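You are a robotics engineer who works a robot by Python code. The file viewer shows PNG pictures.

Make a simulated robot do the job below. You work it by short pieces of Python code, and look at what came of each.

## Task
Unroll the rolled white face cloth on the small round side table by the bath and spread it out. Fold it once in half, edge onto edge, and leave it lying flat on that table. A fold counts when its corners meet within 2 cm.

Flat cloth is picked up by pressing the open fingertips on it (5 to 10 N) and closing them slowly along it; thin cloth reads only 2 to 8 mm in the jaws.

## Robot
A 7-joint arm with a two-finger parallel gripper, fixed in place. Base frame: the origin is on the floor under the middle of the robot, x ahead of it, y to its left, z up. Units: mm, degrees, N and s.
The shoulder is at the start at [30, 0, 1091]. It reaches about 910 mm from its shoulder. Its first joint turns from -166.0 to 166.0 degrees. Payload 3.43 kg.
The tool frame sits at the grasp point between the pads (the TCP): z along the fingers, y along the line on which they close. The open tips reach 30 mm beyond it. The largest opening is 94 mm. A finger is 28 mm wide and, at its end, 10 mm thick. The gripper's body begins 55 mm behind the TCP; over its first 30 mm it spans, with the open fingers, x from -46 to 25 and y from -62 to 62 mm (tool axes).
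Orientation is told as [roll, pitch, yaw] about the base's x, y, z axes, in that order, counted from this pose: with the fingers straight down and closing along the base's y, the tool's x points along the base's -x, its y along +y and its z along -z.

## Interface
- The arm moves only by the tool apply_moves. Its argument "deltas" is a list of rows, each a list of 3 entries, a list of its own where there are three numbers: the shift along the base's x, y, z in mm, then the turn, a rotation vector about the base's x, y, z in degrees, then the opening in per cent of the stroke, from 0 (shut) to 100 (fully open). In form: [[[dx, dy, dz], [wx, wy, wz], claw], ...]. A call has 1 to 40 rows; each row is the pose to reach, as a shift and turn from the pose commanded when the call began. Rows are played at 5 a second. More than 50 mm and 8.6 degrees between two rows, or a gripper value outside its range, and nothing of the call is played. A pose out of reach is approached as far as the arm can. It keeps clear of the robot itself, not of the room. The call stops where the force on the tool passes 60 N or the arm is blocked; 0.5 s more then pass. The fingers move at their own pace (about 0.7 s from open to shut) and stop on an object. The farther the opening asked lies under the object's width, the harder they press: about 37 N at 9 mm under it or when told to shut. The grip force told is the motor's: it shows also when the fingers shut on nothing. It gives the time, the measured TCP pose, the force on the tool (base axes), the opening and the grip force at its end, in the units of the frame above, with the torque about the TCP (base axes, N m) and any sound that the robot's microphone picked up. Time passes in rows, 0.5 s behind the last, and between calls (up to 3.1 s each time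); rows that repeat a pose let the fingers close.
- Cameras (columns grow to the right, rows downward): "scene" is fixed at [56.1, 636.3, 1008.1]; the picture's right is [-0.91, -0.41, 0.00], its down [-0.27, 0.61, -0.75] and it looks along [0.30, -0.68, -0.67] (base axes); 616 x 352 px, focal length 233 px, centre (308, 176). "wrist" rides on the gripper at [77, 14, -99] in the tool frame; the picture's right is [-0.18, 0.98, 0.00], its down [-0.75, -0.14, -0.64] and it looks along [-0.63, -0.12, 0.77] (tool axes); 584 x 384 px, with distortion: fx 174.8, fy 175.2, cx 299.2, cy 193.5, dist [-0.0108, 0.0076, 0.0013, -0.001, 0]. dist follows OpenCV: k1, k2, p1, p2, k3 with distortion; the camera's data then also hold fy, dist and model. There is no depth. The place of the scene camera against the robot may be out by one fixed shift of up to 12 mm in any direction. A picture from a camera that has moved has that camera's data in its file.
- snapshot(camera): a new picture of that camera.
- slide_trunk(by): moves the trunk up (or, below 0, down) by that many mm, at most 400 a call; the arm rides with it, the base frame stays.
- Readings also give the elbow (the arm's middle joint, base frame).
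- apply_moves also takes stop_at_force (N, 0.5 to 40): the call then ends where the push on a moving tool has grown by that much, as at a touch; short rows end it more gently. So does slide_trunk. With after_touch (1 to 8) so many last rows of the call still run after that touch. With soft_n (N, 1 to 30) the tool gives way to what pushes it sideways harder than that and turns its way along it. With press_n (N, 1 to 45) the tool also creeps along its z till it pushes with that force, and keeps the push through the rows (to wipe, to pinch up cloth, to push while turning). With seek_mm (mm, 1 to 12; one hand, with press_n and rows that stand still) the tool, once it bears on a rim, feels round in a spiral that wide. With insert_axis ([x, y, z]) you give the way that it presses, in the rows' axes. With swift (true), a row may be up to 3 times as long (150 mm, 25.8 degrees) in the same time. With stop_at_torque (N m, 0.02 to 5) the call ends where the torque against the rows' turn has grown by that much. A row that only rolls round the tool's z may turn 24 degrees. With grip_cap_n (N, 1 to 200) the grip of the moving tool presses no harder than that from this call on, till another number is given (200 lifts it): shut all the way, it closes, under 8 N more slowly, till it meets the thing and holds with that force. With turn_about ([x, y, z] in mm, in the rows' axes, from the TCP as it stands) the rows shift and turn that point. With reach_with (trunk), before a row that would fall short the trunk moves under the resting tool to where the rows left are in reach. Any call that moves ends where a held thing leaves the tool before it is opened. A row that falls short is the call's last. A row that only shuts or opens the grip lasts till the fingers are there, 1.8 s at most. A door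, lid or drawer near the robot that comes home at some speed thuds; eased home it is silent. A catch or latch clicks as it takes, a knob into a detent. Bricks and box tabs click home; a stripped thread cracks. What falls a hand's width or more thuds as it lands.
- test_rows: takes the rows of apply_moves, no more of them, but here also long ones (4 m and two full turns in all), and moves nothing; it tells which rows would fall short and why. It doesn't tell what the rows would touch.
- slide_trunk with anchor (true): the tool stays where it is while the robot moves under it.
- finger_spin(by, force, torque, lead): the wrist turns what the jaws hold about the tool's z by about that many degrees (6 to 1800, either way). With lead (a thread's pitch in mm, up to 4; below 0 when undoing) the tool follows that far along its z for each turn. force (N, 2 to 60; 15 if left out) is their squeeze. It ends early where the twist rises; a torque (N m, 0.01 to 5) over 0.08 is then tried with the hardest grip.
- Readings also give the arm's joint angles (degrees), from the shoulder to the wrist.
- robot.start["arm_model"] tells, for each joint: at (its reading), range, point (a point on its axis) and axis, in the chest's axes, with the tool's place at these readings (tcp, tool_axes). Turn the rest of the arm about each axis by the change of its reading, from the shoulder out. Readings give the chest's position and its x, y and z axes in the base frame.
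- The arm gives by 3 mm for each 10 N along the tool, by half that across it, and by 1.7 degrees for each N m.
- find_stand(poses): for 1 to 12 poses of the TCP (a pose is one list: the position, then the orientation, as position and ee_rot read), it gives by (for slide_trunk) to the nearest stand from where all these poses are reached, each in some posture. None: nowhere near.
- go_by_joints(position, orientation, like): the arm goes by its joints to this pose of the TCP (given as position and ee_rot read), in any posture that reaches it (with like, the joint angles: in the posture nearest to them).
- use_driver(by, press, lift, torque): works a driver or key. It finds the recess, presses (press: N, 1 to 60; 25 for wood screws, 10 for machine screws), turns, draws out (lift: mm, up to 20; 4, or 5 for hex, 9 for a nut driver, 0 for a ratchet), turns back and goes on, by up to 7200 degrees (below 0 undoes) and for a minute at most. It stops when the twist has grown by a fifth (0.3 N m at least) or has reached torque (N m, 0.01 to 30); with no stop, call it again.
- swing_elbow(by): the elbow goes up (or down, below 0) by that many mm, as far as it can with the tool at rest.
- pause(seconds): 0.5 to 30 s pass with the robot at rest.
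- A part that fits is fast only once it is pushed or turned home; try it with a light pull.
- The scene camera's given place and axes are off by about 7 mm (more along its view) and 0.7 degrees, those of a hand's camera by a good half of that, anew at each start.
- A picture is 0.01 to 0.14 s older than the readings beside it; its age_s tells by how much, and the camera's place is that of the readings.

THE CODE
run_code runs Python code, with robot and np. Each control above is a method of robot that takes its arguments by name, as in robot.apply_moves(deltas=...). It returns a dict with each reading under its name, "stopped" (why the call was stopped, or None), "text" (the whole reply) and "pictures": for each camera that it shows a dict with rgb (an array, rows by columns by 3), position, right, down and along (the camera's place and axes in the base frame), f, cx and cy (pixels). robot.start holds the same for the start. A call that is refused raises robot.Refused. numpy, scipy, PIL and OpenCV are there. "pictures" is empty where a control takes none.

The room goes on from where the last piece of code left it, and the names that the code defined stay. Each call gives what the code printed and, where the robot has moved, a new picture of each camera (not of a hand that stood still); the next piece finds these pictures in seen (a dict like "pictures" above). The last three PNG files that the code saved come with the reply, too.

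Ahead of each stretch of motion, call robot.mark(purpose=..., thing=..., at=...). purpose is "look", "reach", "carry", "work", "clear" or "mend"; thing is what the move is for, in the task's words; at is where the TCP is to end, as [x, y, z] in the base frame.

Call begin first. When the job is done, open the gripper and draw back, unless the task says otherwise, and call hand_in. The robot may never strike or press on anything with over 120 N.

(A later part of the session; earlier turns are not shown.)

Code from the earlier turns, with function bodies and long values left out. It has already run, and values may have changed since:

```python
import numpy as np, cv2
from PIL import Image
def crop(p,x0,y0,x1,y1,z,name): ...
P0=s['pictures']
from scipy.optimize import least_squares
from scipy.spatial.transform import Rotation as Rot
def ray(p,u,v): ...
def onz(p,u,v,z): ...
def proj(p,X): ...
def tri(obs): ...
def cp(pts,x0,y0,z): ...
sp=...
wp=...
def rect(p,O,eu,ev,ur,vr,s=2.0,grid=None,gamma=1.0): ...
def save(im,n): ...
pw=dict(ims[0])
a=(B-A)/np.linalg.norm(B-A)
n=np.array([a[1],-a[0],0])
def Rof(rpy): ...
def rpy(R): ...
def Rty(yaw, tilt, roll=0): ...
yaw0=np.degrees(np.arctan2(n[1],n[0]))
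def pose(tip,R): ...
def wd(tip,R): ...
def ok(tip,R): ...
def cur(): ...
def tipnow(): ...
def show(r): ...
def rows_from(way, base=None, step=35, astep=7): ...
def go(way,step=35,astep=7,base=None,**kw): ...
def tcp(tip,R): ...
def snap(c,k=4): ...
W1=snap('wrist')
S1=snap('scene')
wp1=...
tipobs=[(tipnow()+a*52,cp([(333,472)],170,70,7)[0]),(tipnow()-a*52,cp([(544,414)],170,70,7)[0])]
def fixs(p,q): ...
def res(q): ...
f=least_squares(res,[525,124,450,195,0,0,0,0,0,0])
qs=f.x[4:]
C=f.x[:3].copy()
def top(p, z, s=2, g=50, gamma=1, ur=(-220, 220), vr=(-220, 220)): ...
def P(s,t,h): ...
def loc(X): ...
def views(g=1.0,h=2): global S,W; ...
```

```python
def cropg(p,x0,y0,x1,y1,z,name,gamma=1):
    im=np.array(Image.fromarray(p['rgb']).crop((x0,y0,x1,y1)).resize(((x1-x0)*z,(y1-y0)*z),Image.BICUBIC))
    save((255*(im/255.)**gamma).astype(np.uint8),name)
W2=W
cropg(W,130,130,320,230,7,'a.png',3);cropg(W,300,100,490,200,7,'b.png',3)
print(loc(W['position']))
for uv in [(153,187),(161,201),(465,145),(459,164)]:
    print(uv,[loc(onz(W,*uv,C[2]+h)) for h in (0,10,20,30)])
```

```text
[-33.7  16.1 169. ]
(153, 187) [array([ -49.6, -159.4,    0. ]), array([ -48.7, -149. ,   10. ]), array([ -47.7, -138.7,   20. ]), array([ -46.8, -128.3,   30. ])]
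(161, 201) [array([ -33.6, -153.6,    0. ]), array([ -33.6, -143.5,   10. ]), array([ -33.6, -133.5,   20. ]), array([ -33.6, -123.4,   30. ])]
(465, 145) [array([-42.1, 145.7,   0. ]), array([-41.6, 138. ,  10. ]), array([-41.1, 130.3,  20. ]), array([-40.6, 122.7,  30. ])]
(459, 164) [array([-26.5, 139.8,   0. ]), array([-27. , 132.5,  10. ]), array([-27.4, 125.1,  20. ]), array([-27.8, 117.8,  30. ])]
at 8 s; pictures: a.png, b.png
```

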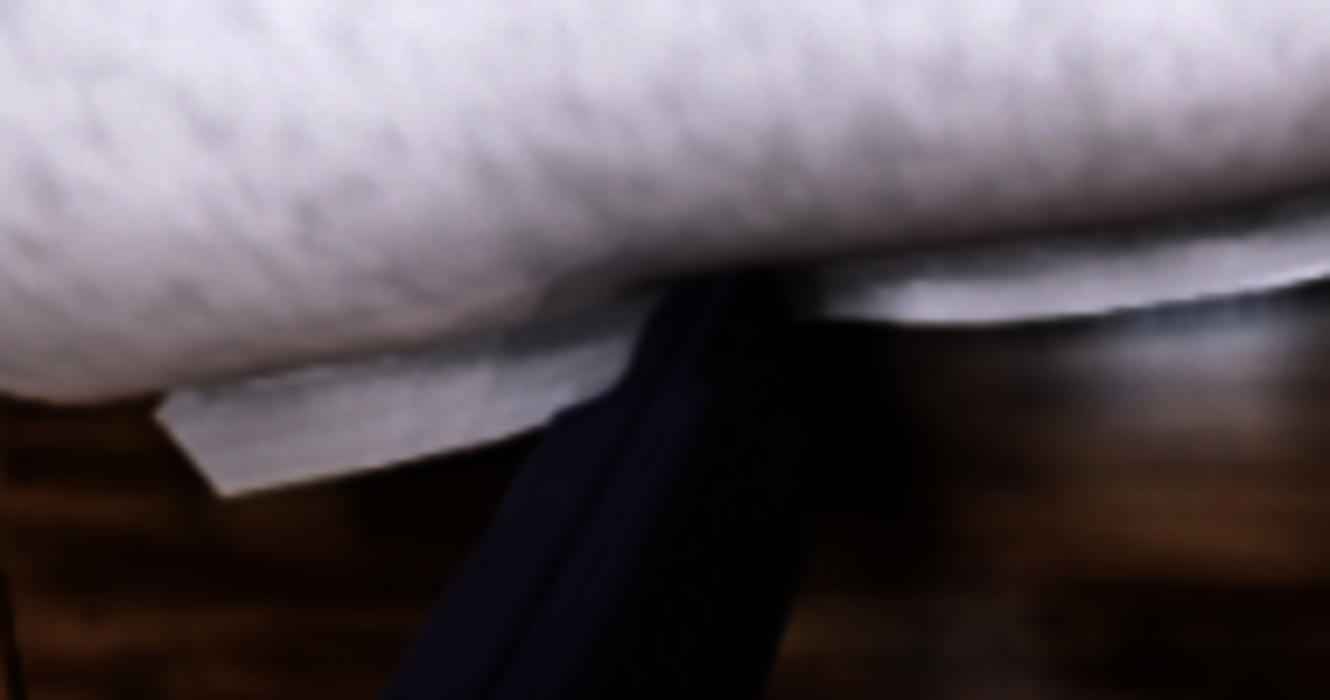

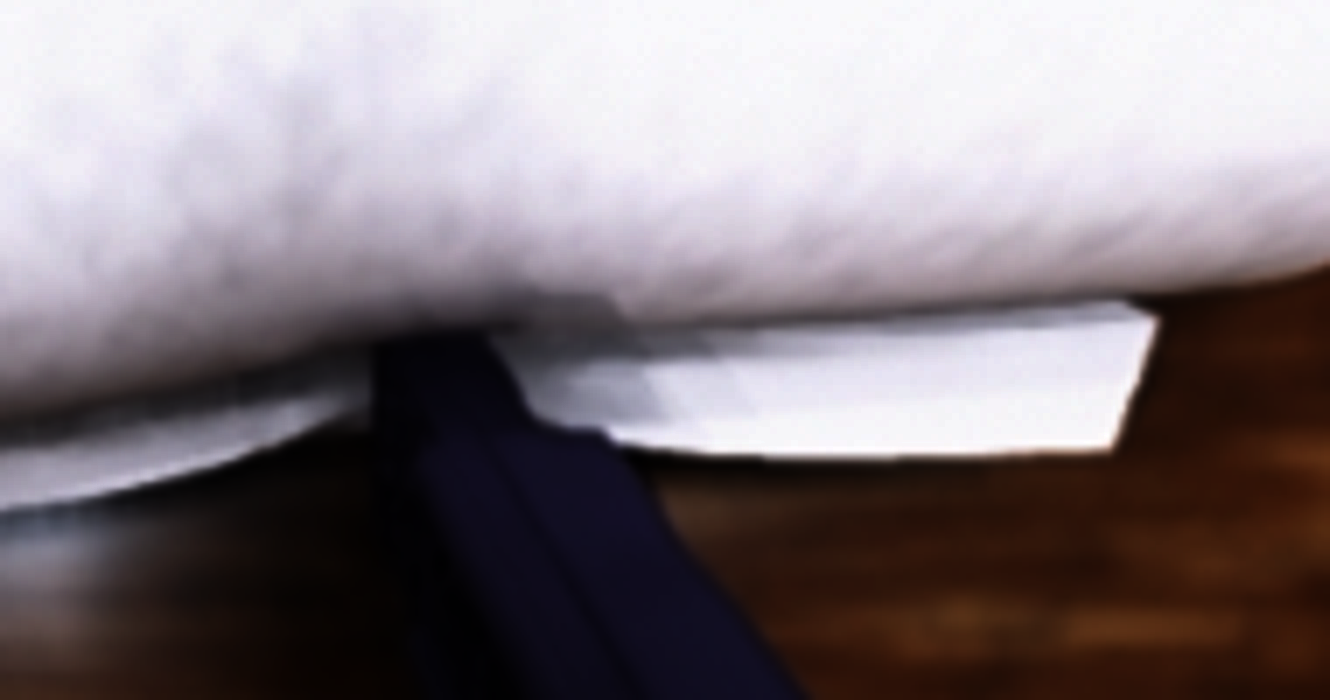

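```python
yaw1=yaw0+90
def Rn(th,ph=0,yaw=None):
    # closing across the n edge; th>0: tips lean to -n ; ph>0: tips lean to +a
    R=Rty(yaw1 if yaw is None else yaw,0)
    R=Rot.from_rotvec(n*np.radians(ph)).as_matrix()@R
    return Rot.from_rotvec(a*np.radians(th)).as_matrix()@R
print(Rn(20)[:,2]@n,Rn(0,20)[:,2]@a,Rn(20)[:,1]@n)
robot.mark(purpose='reach',thing='free edge of the face cloth',at=tcp(P(-12,0,62),Rn(20)))
go([(P(-22,1,38),Rty(yaw0,33),100,2),(P(-12,0,62),Rn(20),45)],step=15,astep=8)
views()
cropg(W,150,0,450,250,4,'c.png',2)
```

```text
-0.34202014332566866 0.34202014332566866 -0.9396926207859083
{'stopped': None, 'clock': 11.6, 'position': [522.1, 128.3, 538.8], 'ee_rot': [20.2, 0.0, 53.2], 'force': [1.0, 0.0, 1.1], 'moment': [-0.01, 0.0, -0.04], 'grip_width': 42.0, 'gripper_force': 0.1, 'joint angles': [-1.0, 81.8, 12.8, 71.4, 0.8, 42.4, -49.4], 'trunk travel left (down, up)': [0.0, 590.0]} tip [513.8 134.5 510.6]
at 12 s; pictures: scene, wrist, a.png, b.png, c.png
```

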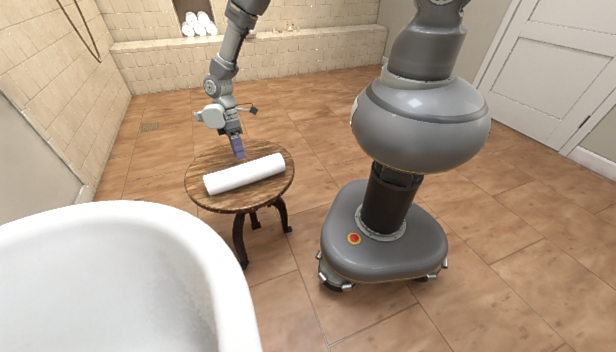

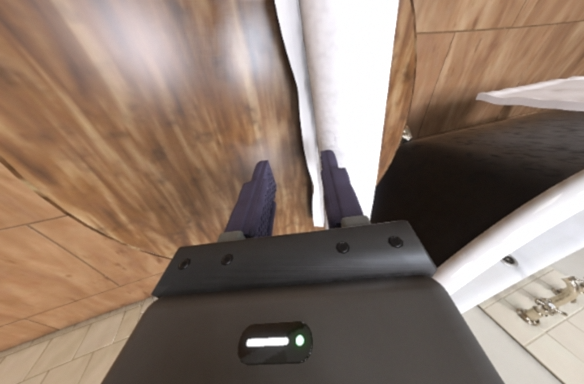

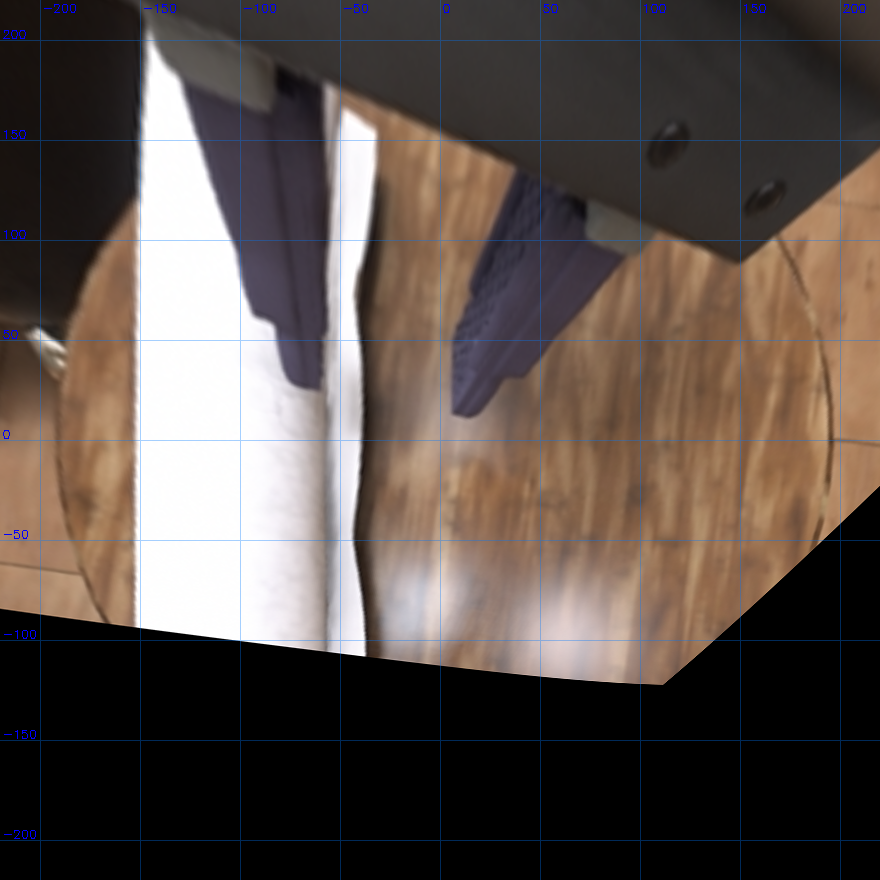

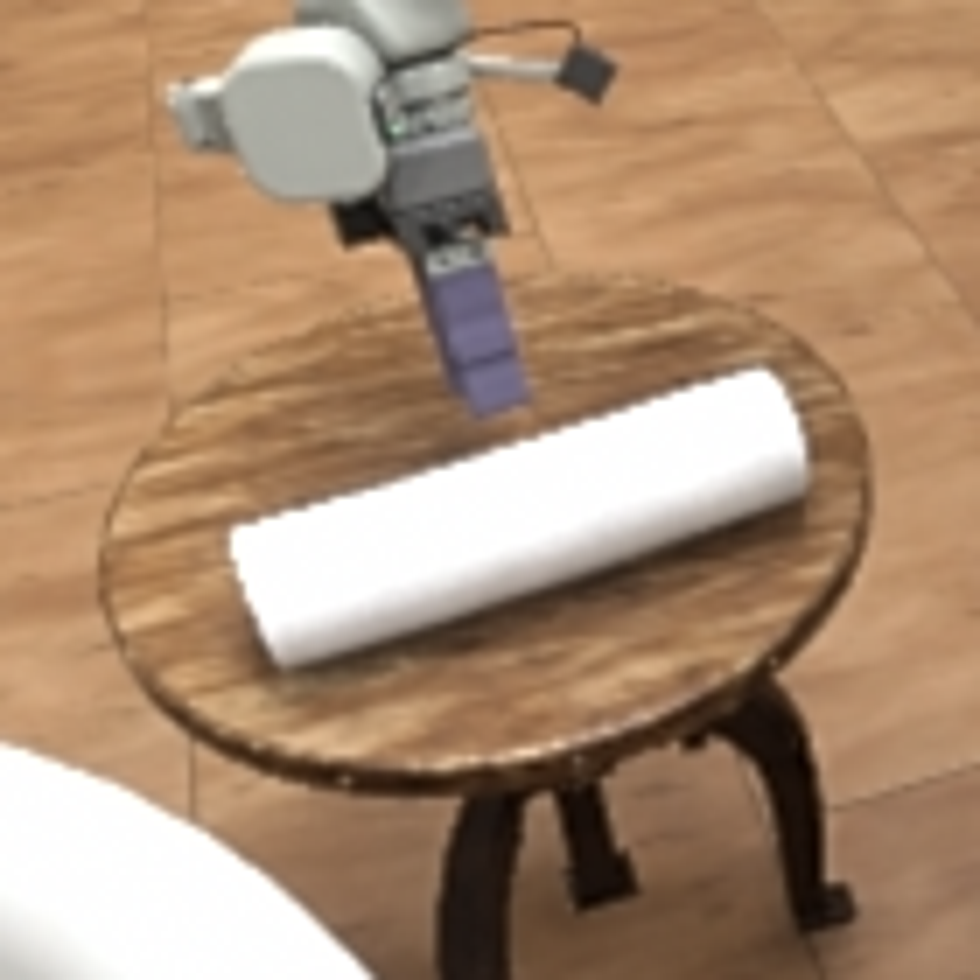

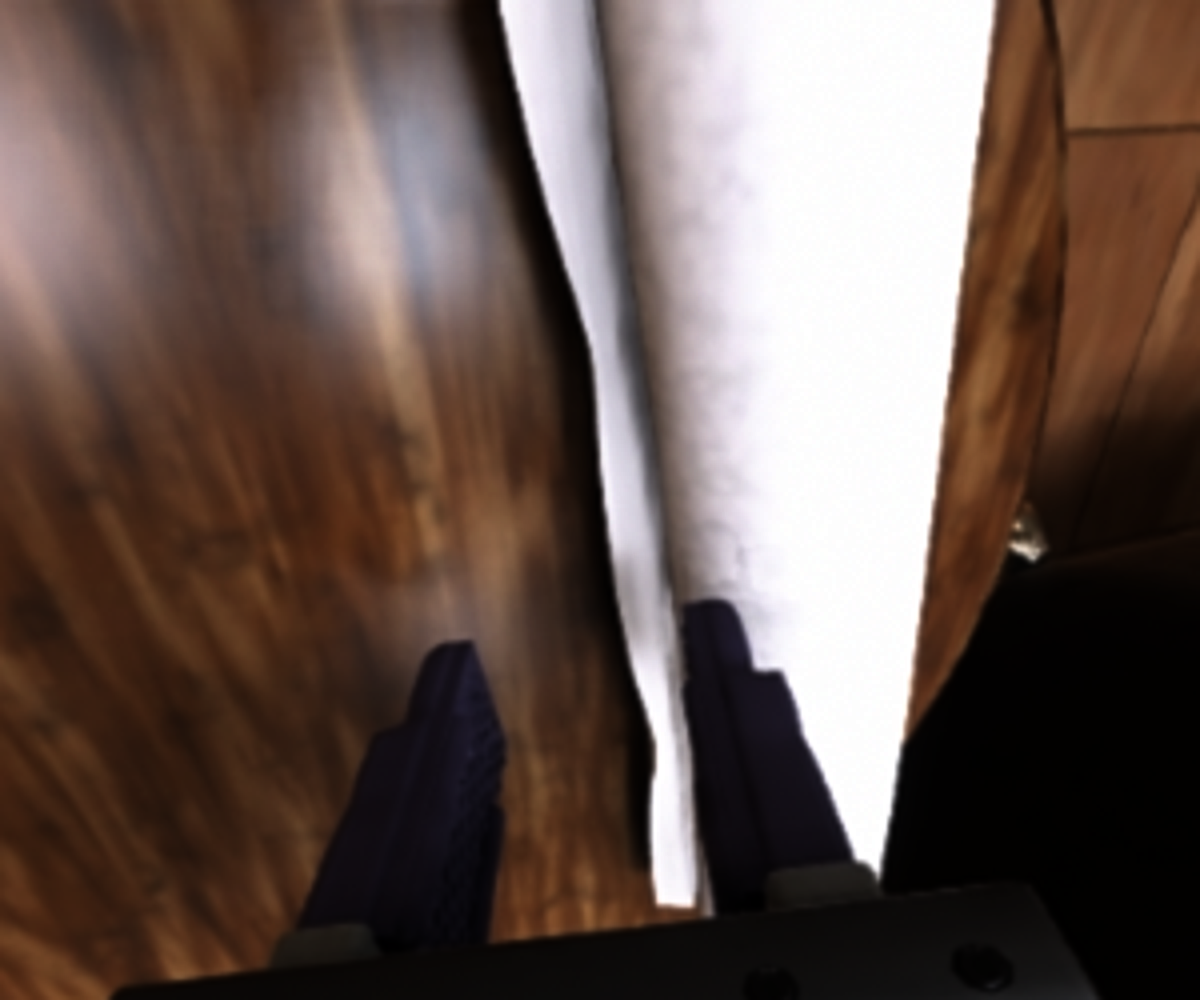

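```python
W3=W
for u2,u3 in (((465,144.8),(323.8,226)),((458.7,164),(313.8,225.5))):
    X,e=tri([(W2,*u2),(W3,*u3)]);print(loc(X),np.round(e,1))
print(loc(W3['position']))
cropg(W3,290,170,350,240,14,'a.png',3)
cropg(pw,420,55,490,125,14,'b.png',3)
```

```text
[-38.9 118.9  36.6] [1.9 1.9]
[-26.6 120.1  28.1] [1.4 1.4]
[ 16.6 -77.7 188. ]
at 12 s; pictures: a.png, b.png
```

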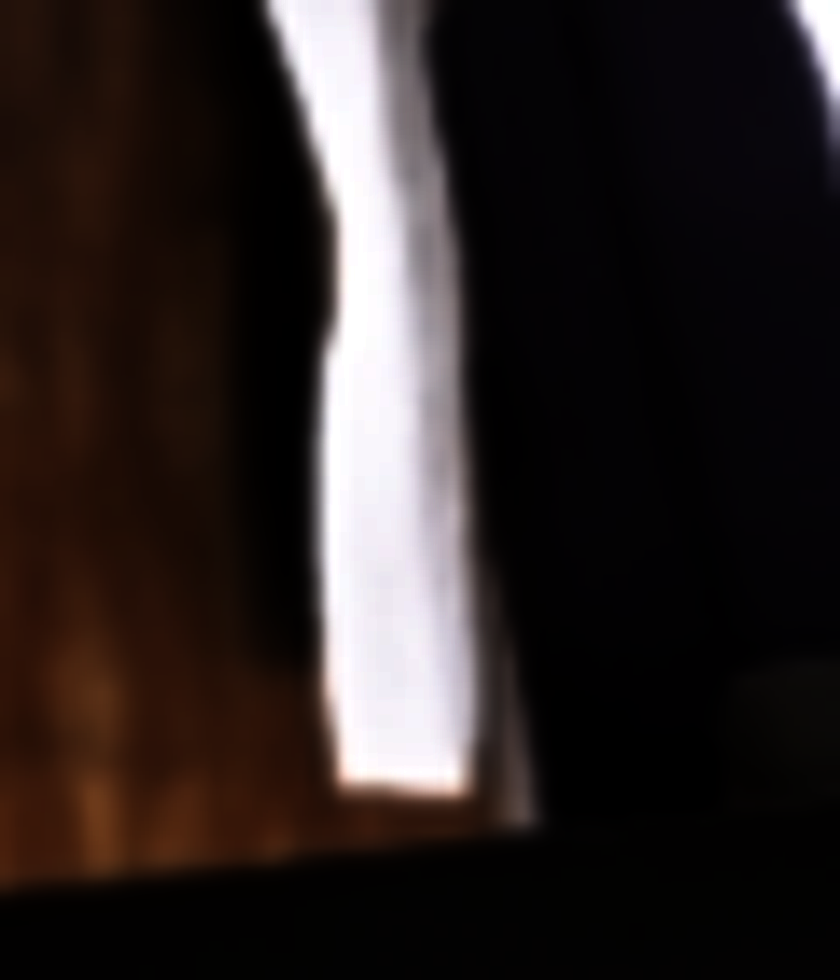

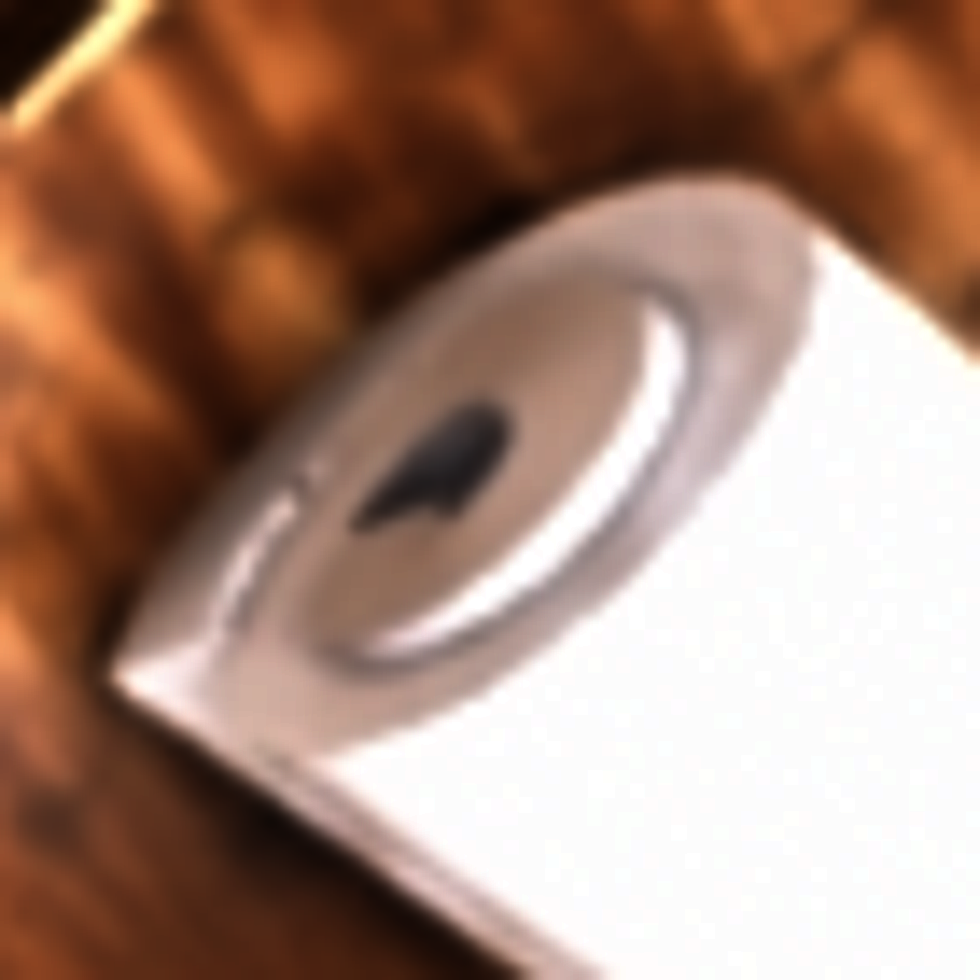

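```python
R=Rn(15)
robot.mark(purpose='work',thing='rolled white face cloth',at=tcp(P(-136,0,63),R))
go([(P(-22,0,76),R,15,2),(P(-44,0,74),R,3,2),(P(-53,0,56),R,3,3),(P(-73,0,58),R,3),(P(-113,0,63),R,3),(P(-136,0,63),R,3)],step=9)
views()
cropg(W,100,0,450,250,3,'c.png',2)
```

```text
{'stopped': None, 'clock': 15.7, 'position': [420.7, 201.8, 540.4], 'ee_rot': [15.1, -0.1, 53.2], 'force': [0.0, 0.6, 0.2], 'moment': [0.0, -0.02, 0.01], 'grip_width': 1.9, 'gripper_force': 0.1, 'joint angles': [-11.9, 74.1, 11.7, 95.2, 2.1, 20.0, -39.3], 'trunk travel left (down, up)': [0.0, 590.0]} tip [414.5 206.5 511.4]
at 16 s; pictures: scene, wrist, a.png, b.png, c.png
```

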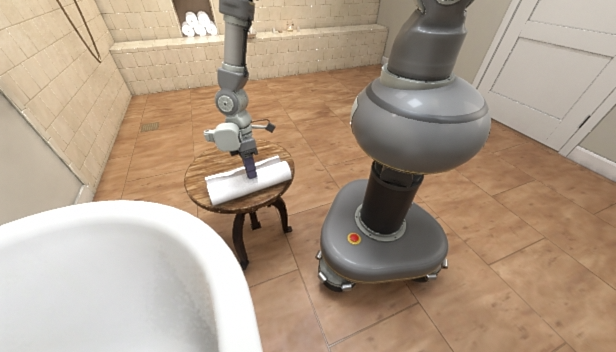

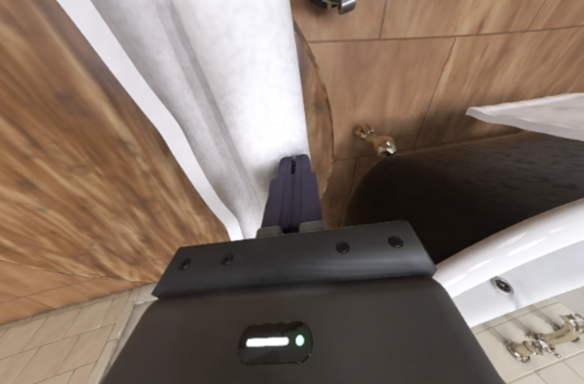

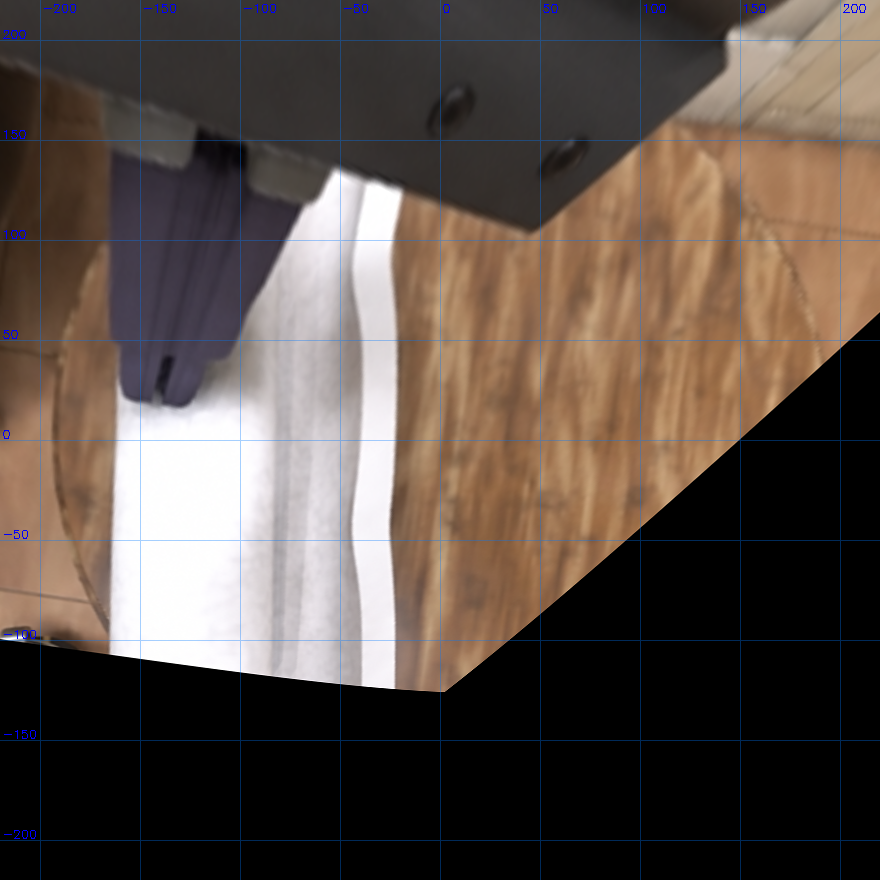

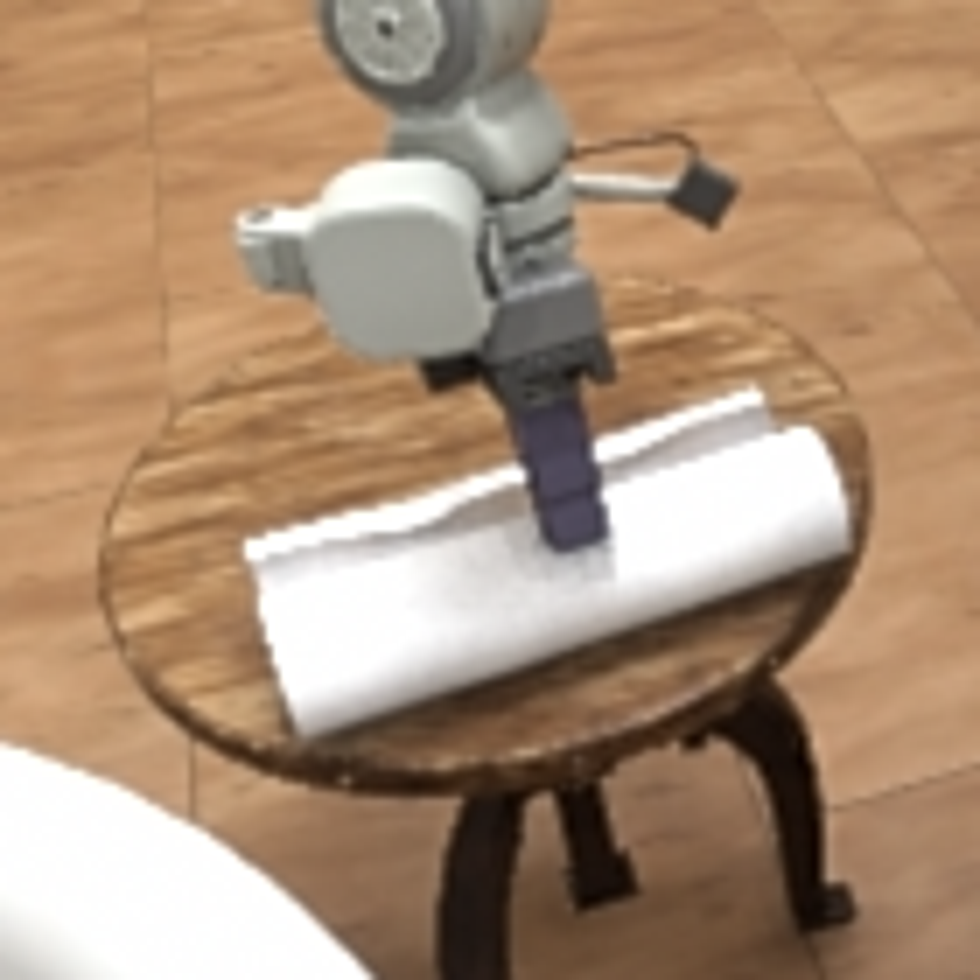

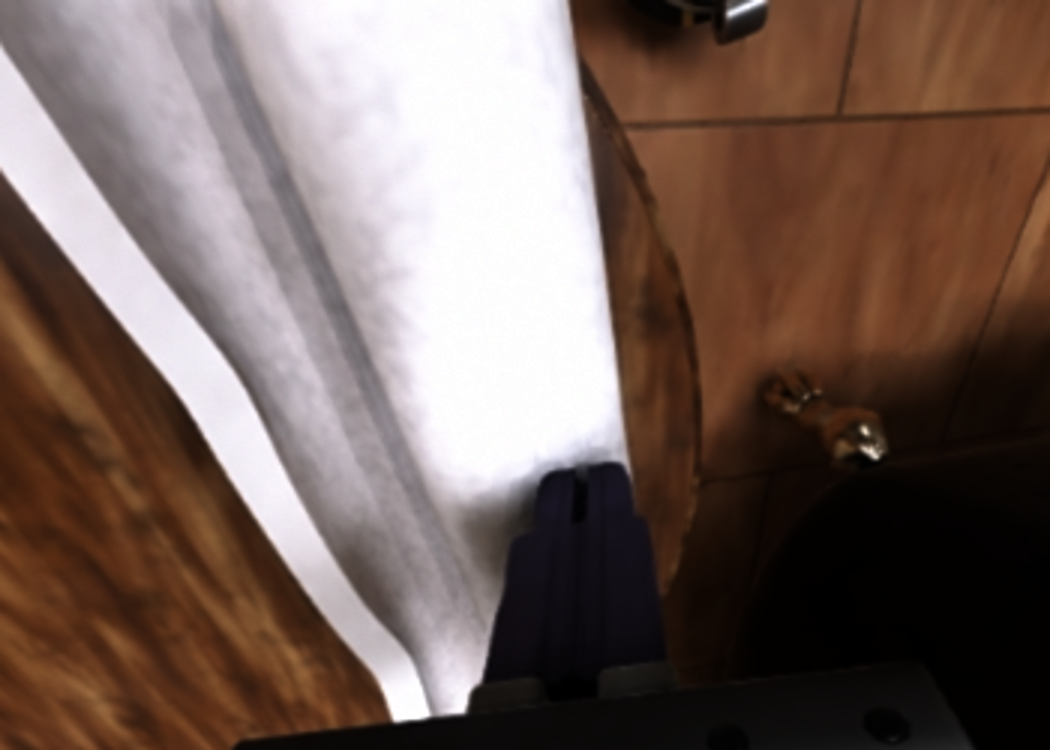

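```python
W4,S4=W,S
print(loc(W['position']),loc(S['position']))
save(top(S,C[2]+2,gamma=2),'a.png')
save(rect(S,P(0,0,35),n,a,(-200,50),(-180,180),3,25,2),'b.png')
save(rect(W,P(0,0,35),n,a,(-200,50),(-180,180),3,25,2),'c.png')
```

```text
[-117.   -79.   191.3] [-685.5  120.3  564.9]
at 16 s; pictures: a.png, b.png, c.png
```

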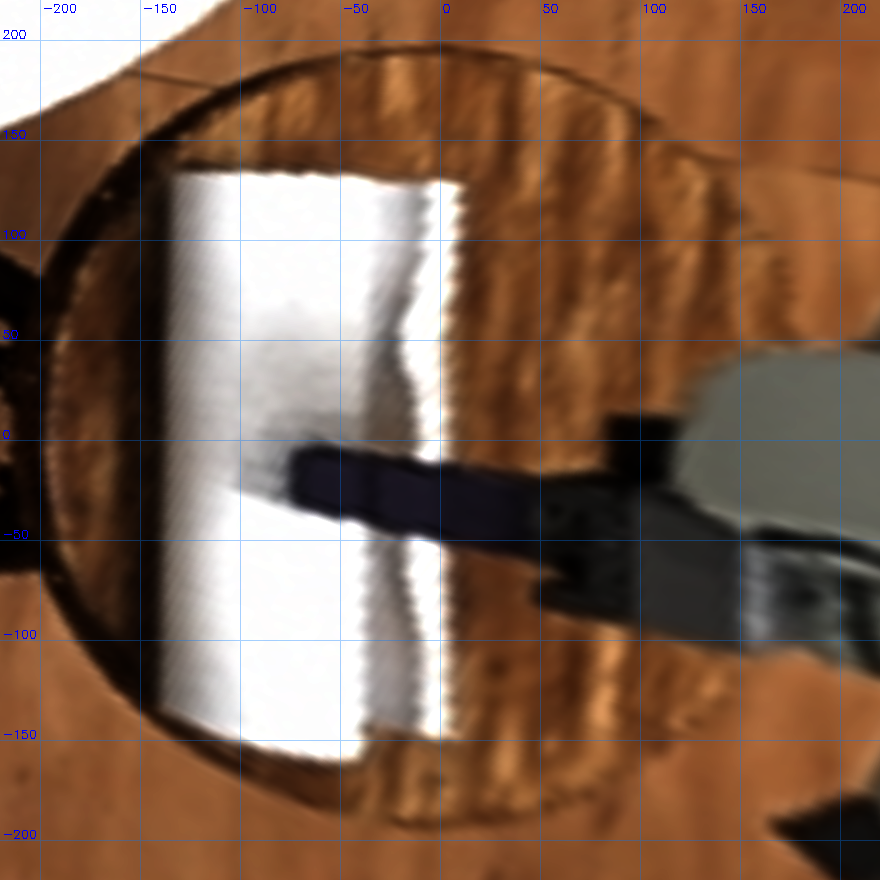

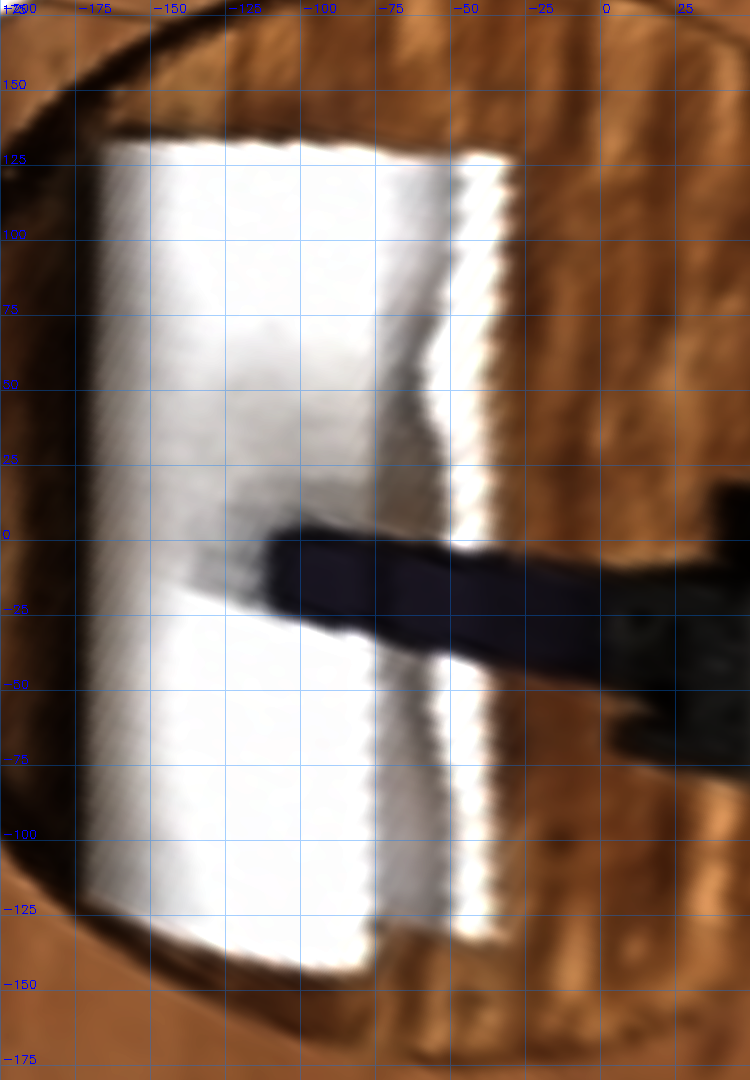

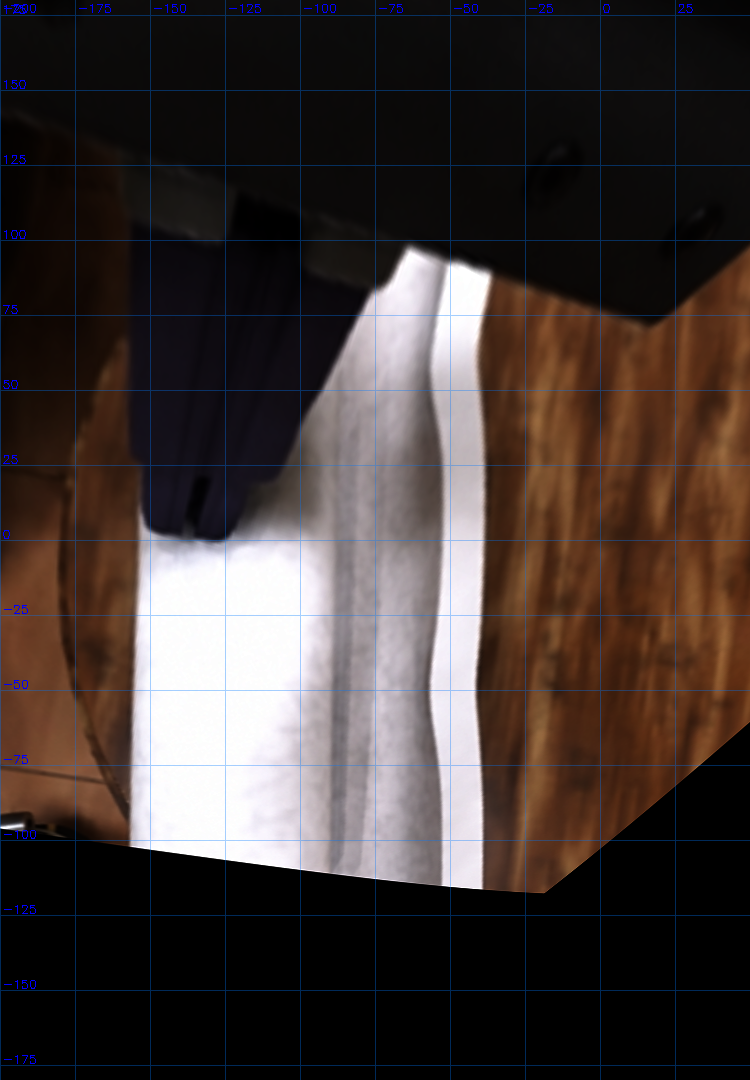

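```python
R=Rn(15)
robot.mark(purpose='reach',thing='free edge of the face cloth',at=tcp(P(-37,-2,52),R))
go([(P(-130,0,82),R,5),(P(-85,-1,84),R,25),(P(-48,-2,70),R,42),(P(-37,-2,52),R,42)],step=25)
W=snap('wrist');S=fixs(snap('scene'),qs)
print(loc(W['position']))
save(rect(S,P(0,0,35),n,a,(-200,50),(-180,180),3,25,2),'b.png')
save(rect(W,P(0,0,35),n,a,(-200,50),(-180,180),3,25,2),'c.png')
```

```text
{'stopped': None, 'clock': 17.7, 'position': [500.8, 144.9, 531.8], 'ee_rot': [15.1, 0.3, 53.4], 'force': [0.6, 0.8, 0.4], 'moment': [0.0, -0.01, 0.0], 'grip_width': 39.7, 'gripper_force': 0.0, 'joint angles': [-5.1, 79.2, 10.9, 79.2, -0.7, 32.7, -44.7], 'trunk travel left (down, up)': [0.0, 590.0]} tip [494.4 149.4 502.8]
[-18.9 -75.3 182.2]
at 18 s; pictures: scene, wrist, b.png, c.png
```

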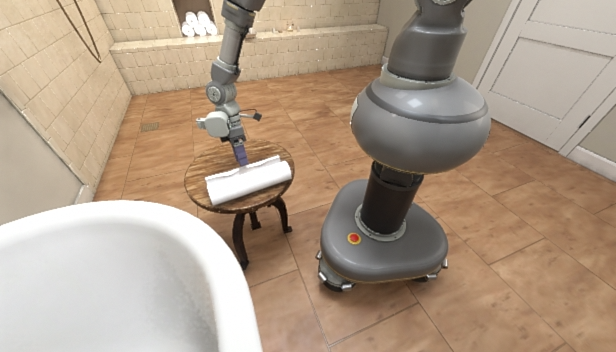

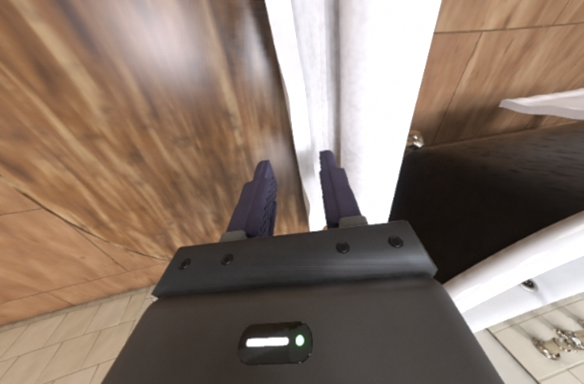

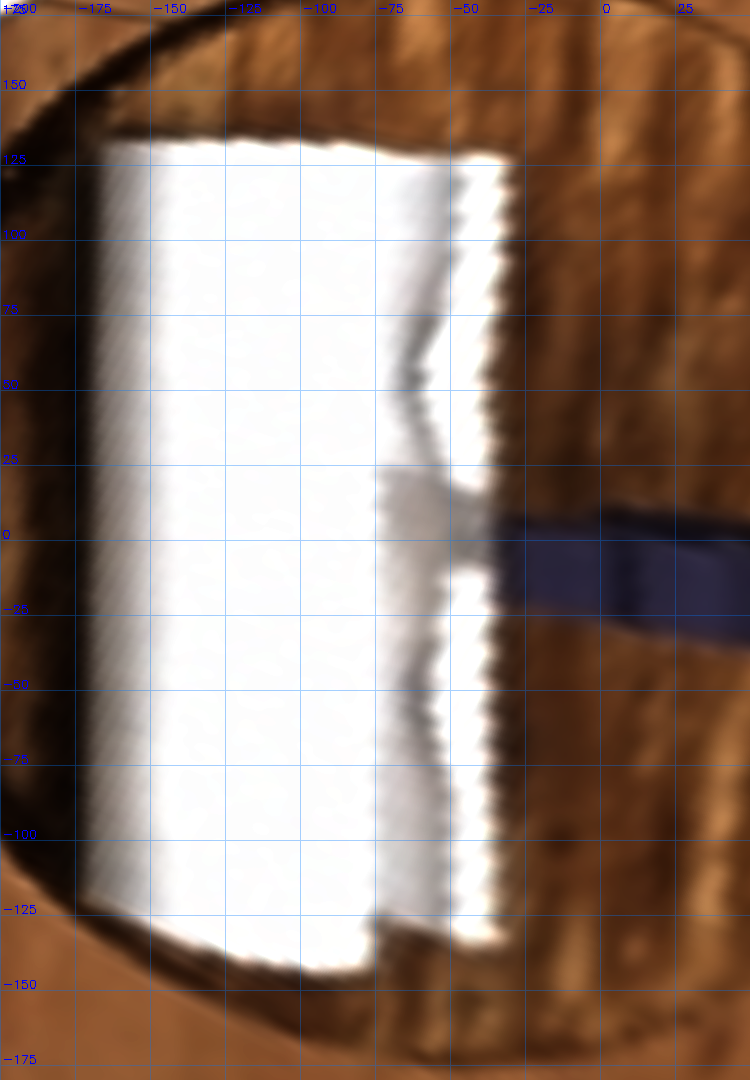

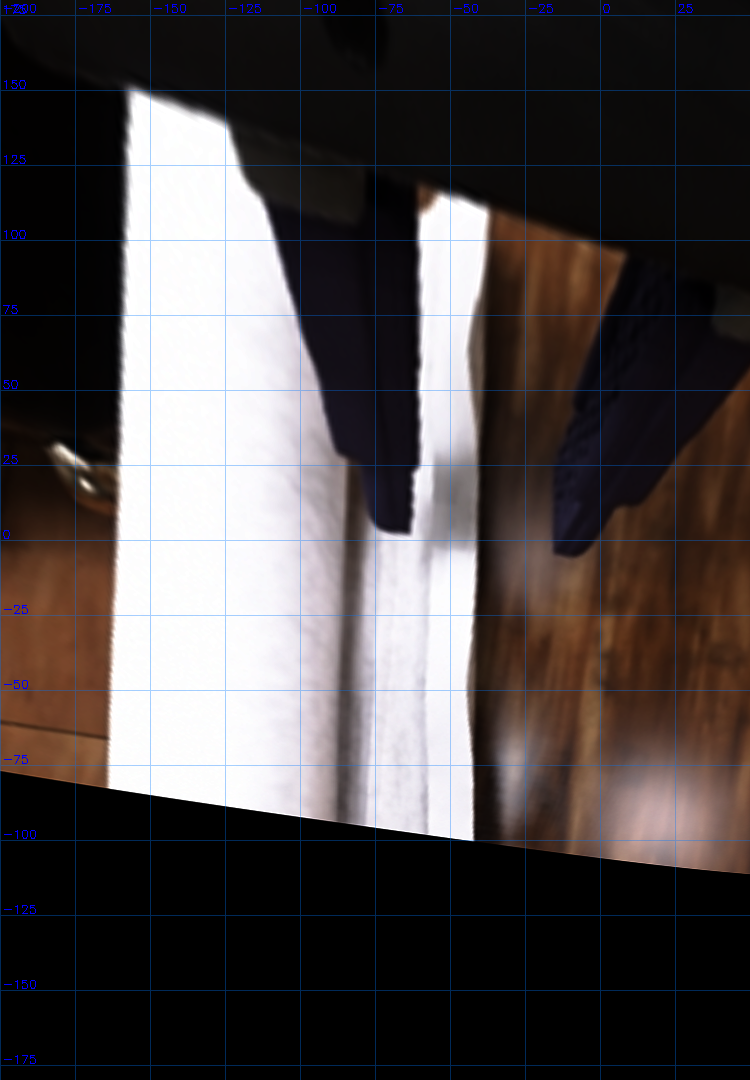

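```python
R=Rn(15)
robot.mark(purpose='reach',thing='free edge of the face cloth',at=tcp(P(-52,-2,15),R))
go([(P(-45,-2,44),R,42),(P(-52,-2,16),R,42,3),(P(-52,-2,15),R,0,5),(P(-52,-2,15),R,0,3)],step=12,grip_cap_n=20)
W=snap('wrist');S=fixs(snap('scene'),qs)
cropg(W,150,0,450,250,3,'a.png',2);crop(S,170,100,310,240,7,'b.png')
```

```text
{'stopped': None, 'clock': 26.8, 'position': [485.4, 152.0, 493.2], 'ee_rot': [14.9, -0.2, 53.6], 'force': [0.1, 0.3, 0.9], 'moment': [0.0, 0.01, 0.0], 'grip_width': 10.4, 'gripper_force': 18.6, 'joint angles': [-5.9, 84.1, 11.0, 77.3, -1.0, 29.3, -44.7], 'trunk travel left (down, up)': [0.0, 590.0]} tip [479.3 156.7 464.2]
['mean force: [-0.23, -0.06, 0.5]']
at 27 s; pictures: scene, wrist, a.png, b.png
```

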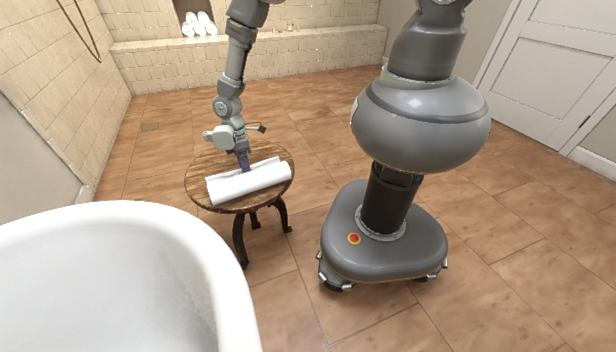

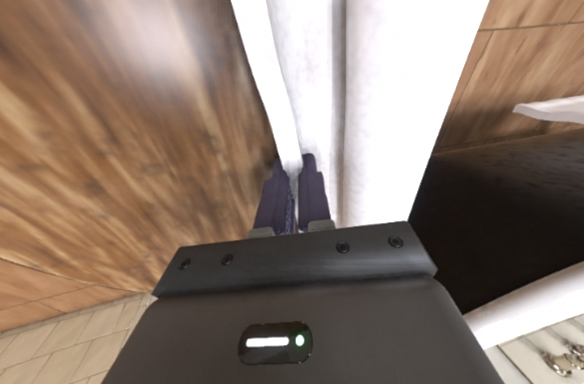

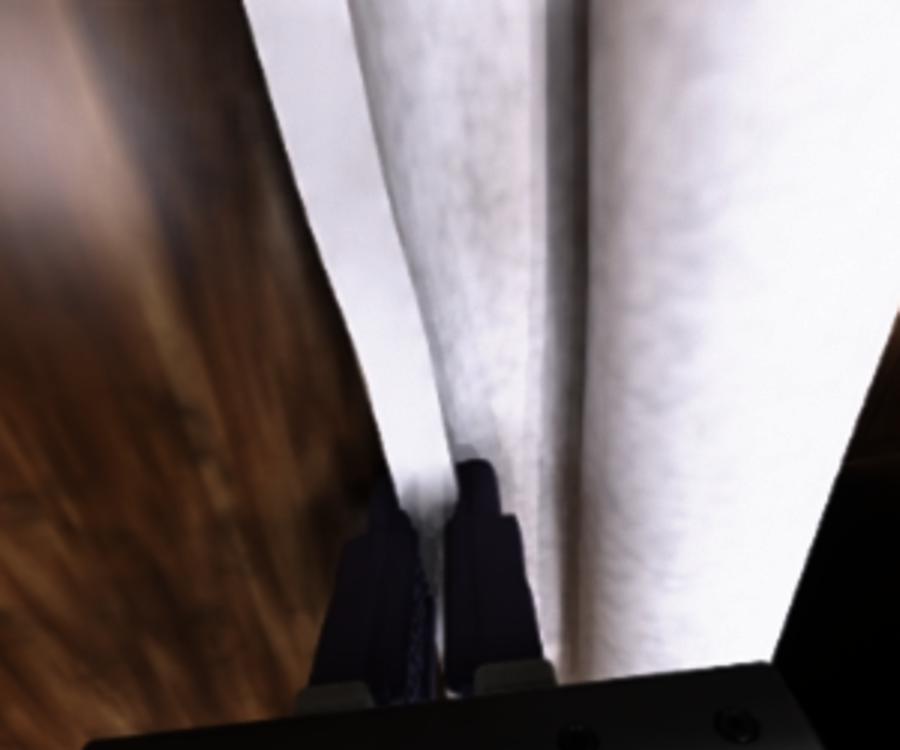

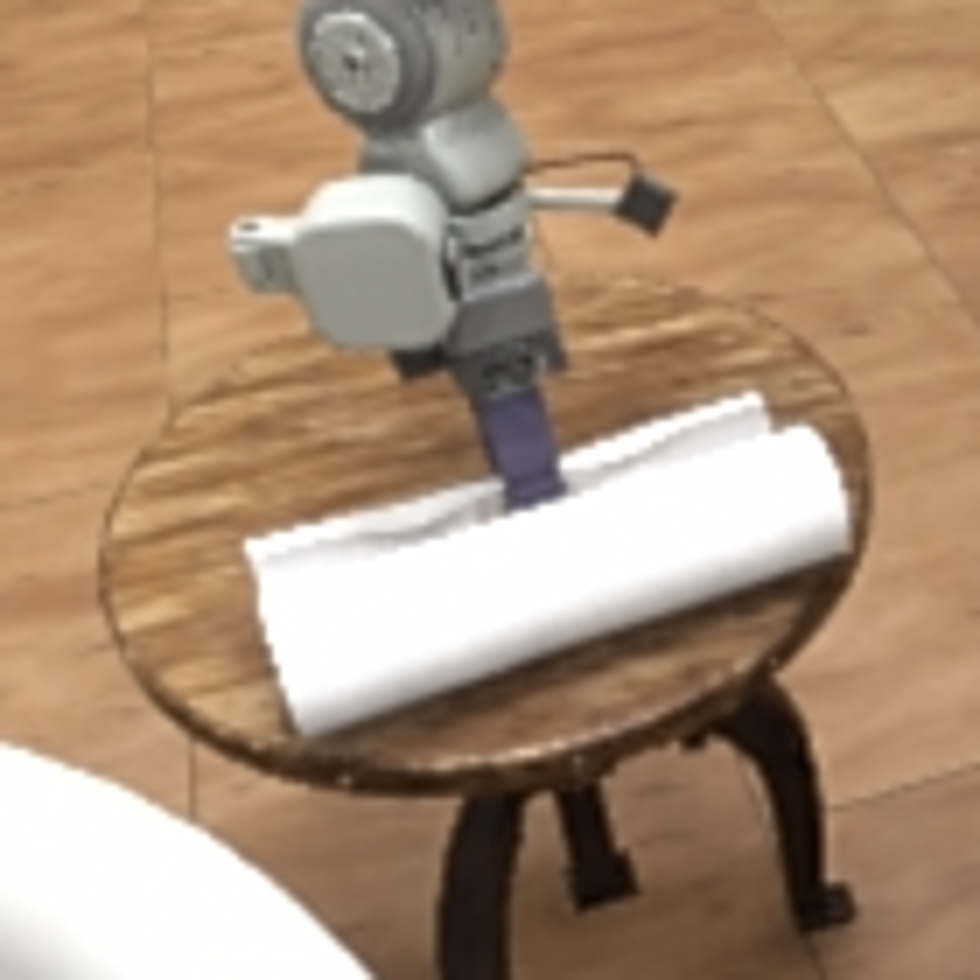

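```python
R=Rn(15)
robot.mark(purpose='work',thing='white face cloth',at=tcp(P(15,-2,150),R))
go([(P(-25,-2,50),R,0),(P(15,-2,150),R,0)],step=12)
def v2(g=2):
    global W,S
    W=snap('wrist');S=fixs(snap('scene'),qs)
    cropg(W,100,0,500,280,3,'a.png',g);cropg(S,170,80,310,220,7,'b.png',g)
v2()
```

```text
{'stopped': None, 'clock': 29.9, 'position': [541.0, 111.3, 626.8], 'ee_rot': [14.9, -0.2, 53.6], 'force': [0.0, 0.3, -0.6], 'moment': [0.01, 0.0, 0.0], 'grip_width': 10.4, 'gripper_force': 19.2, 'joint angles': [-1.3, 68.6, 10.7, 80.6, 0.2, 42.0, -47.5], 'trunk travel left (down, up)': [0.0, 590.0]} tip [534.9 116.  597.8]
at 32 s; pictures: scene, wrist, a.png, b.png
```

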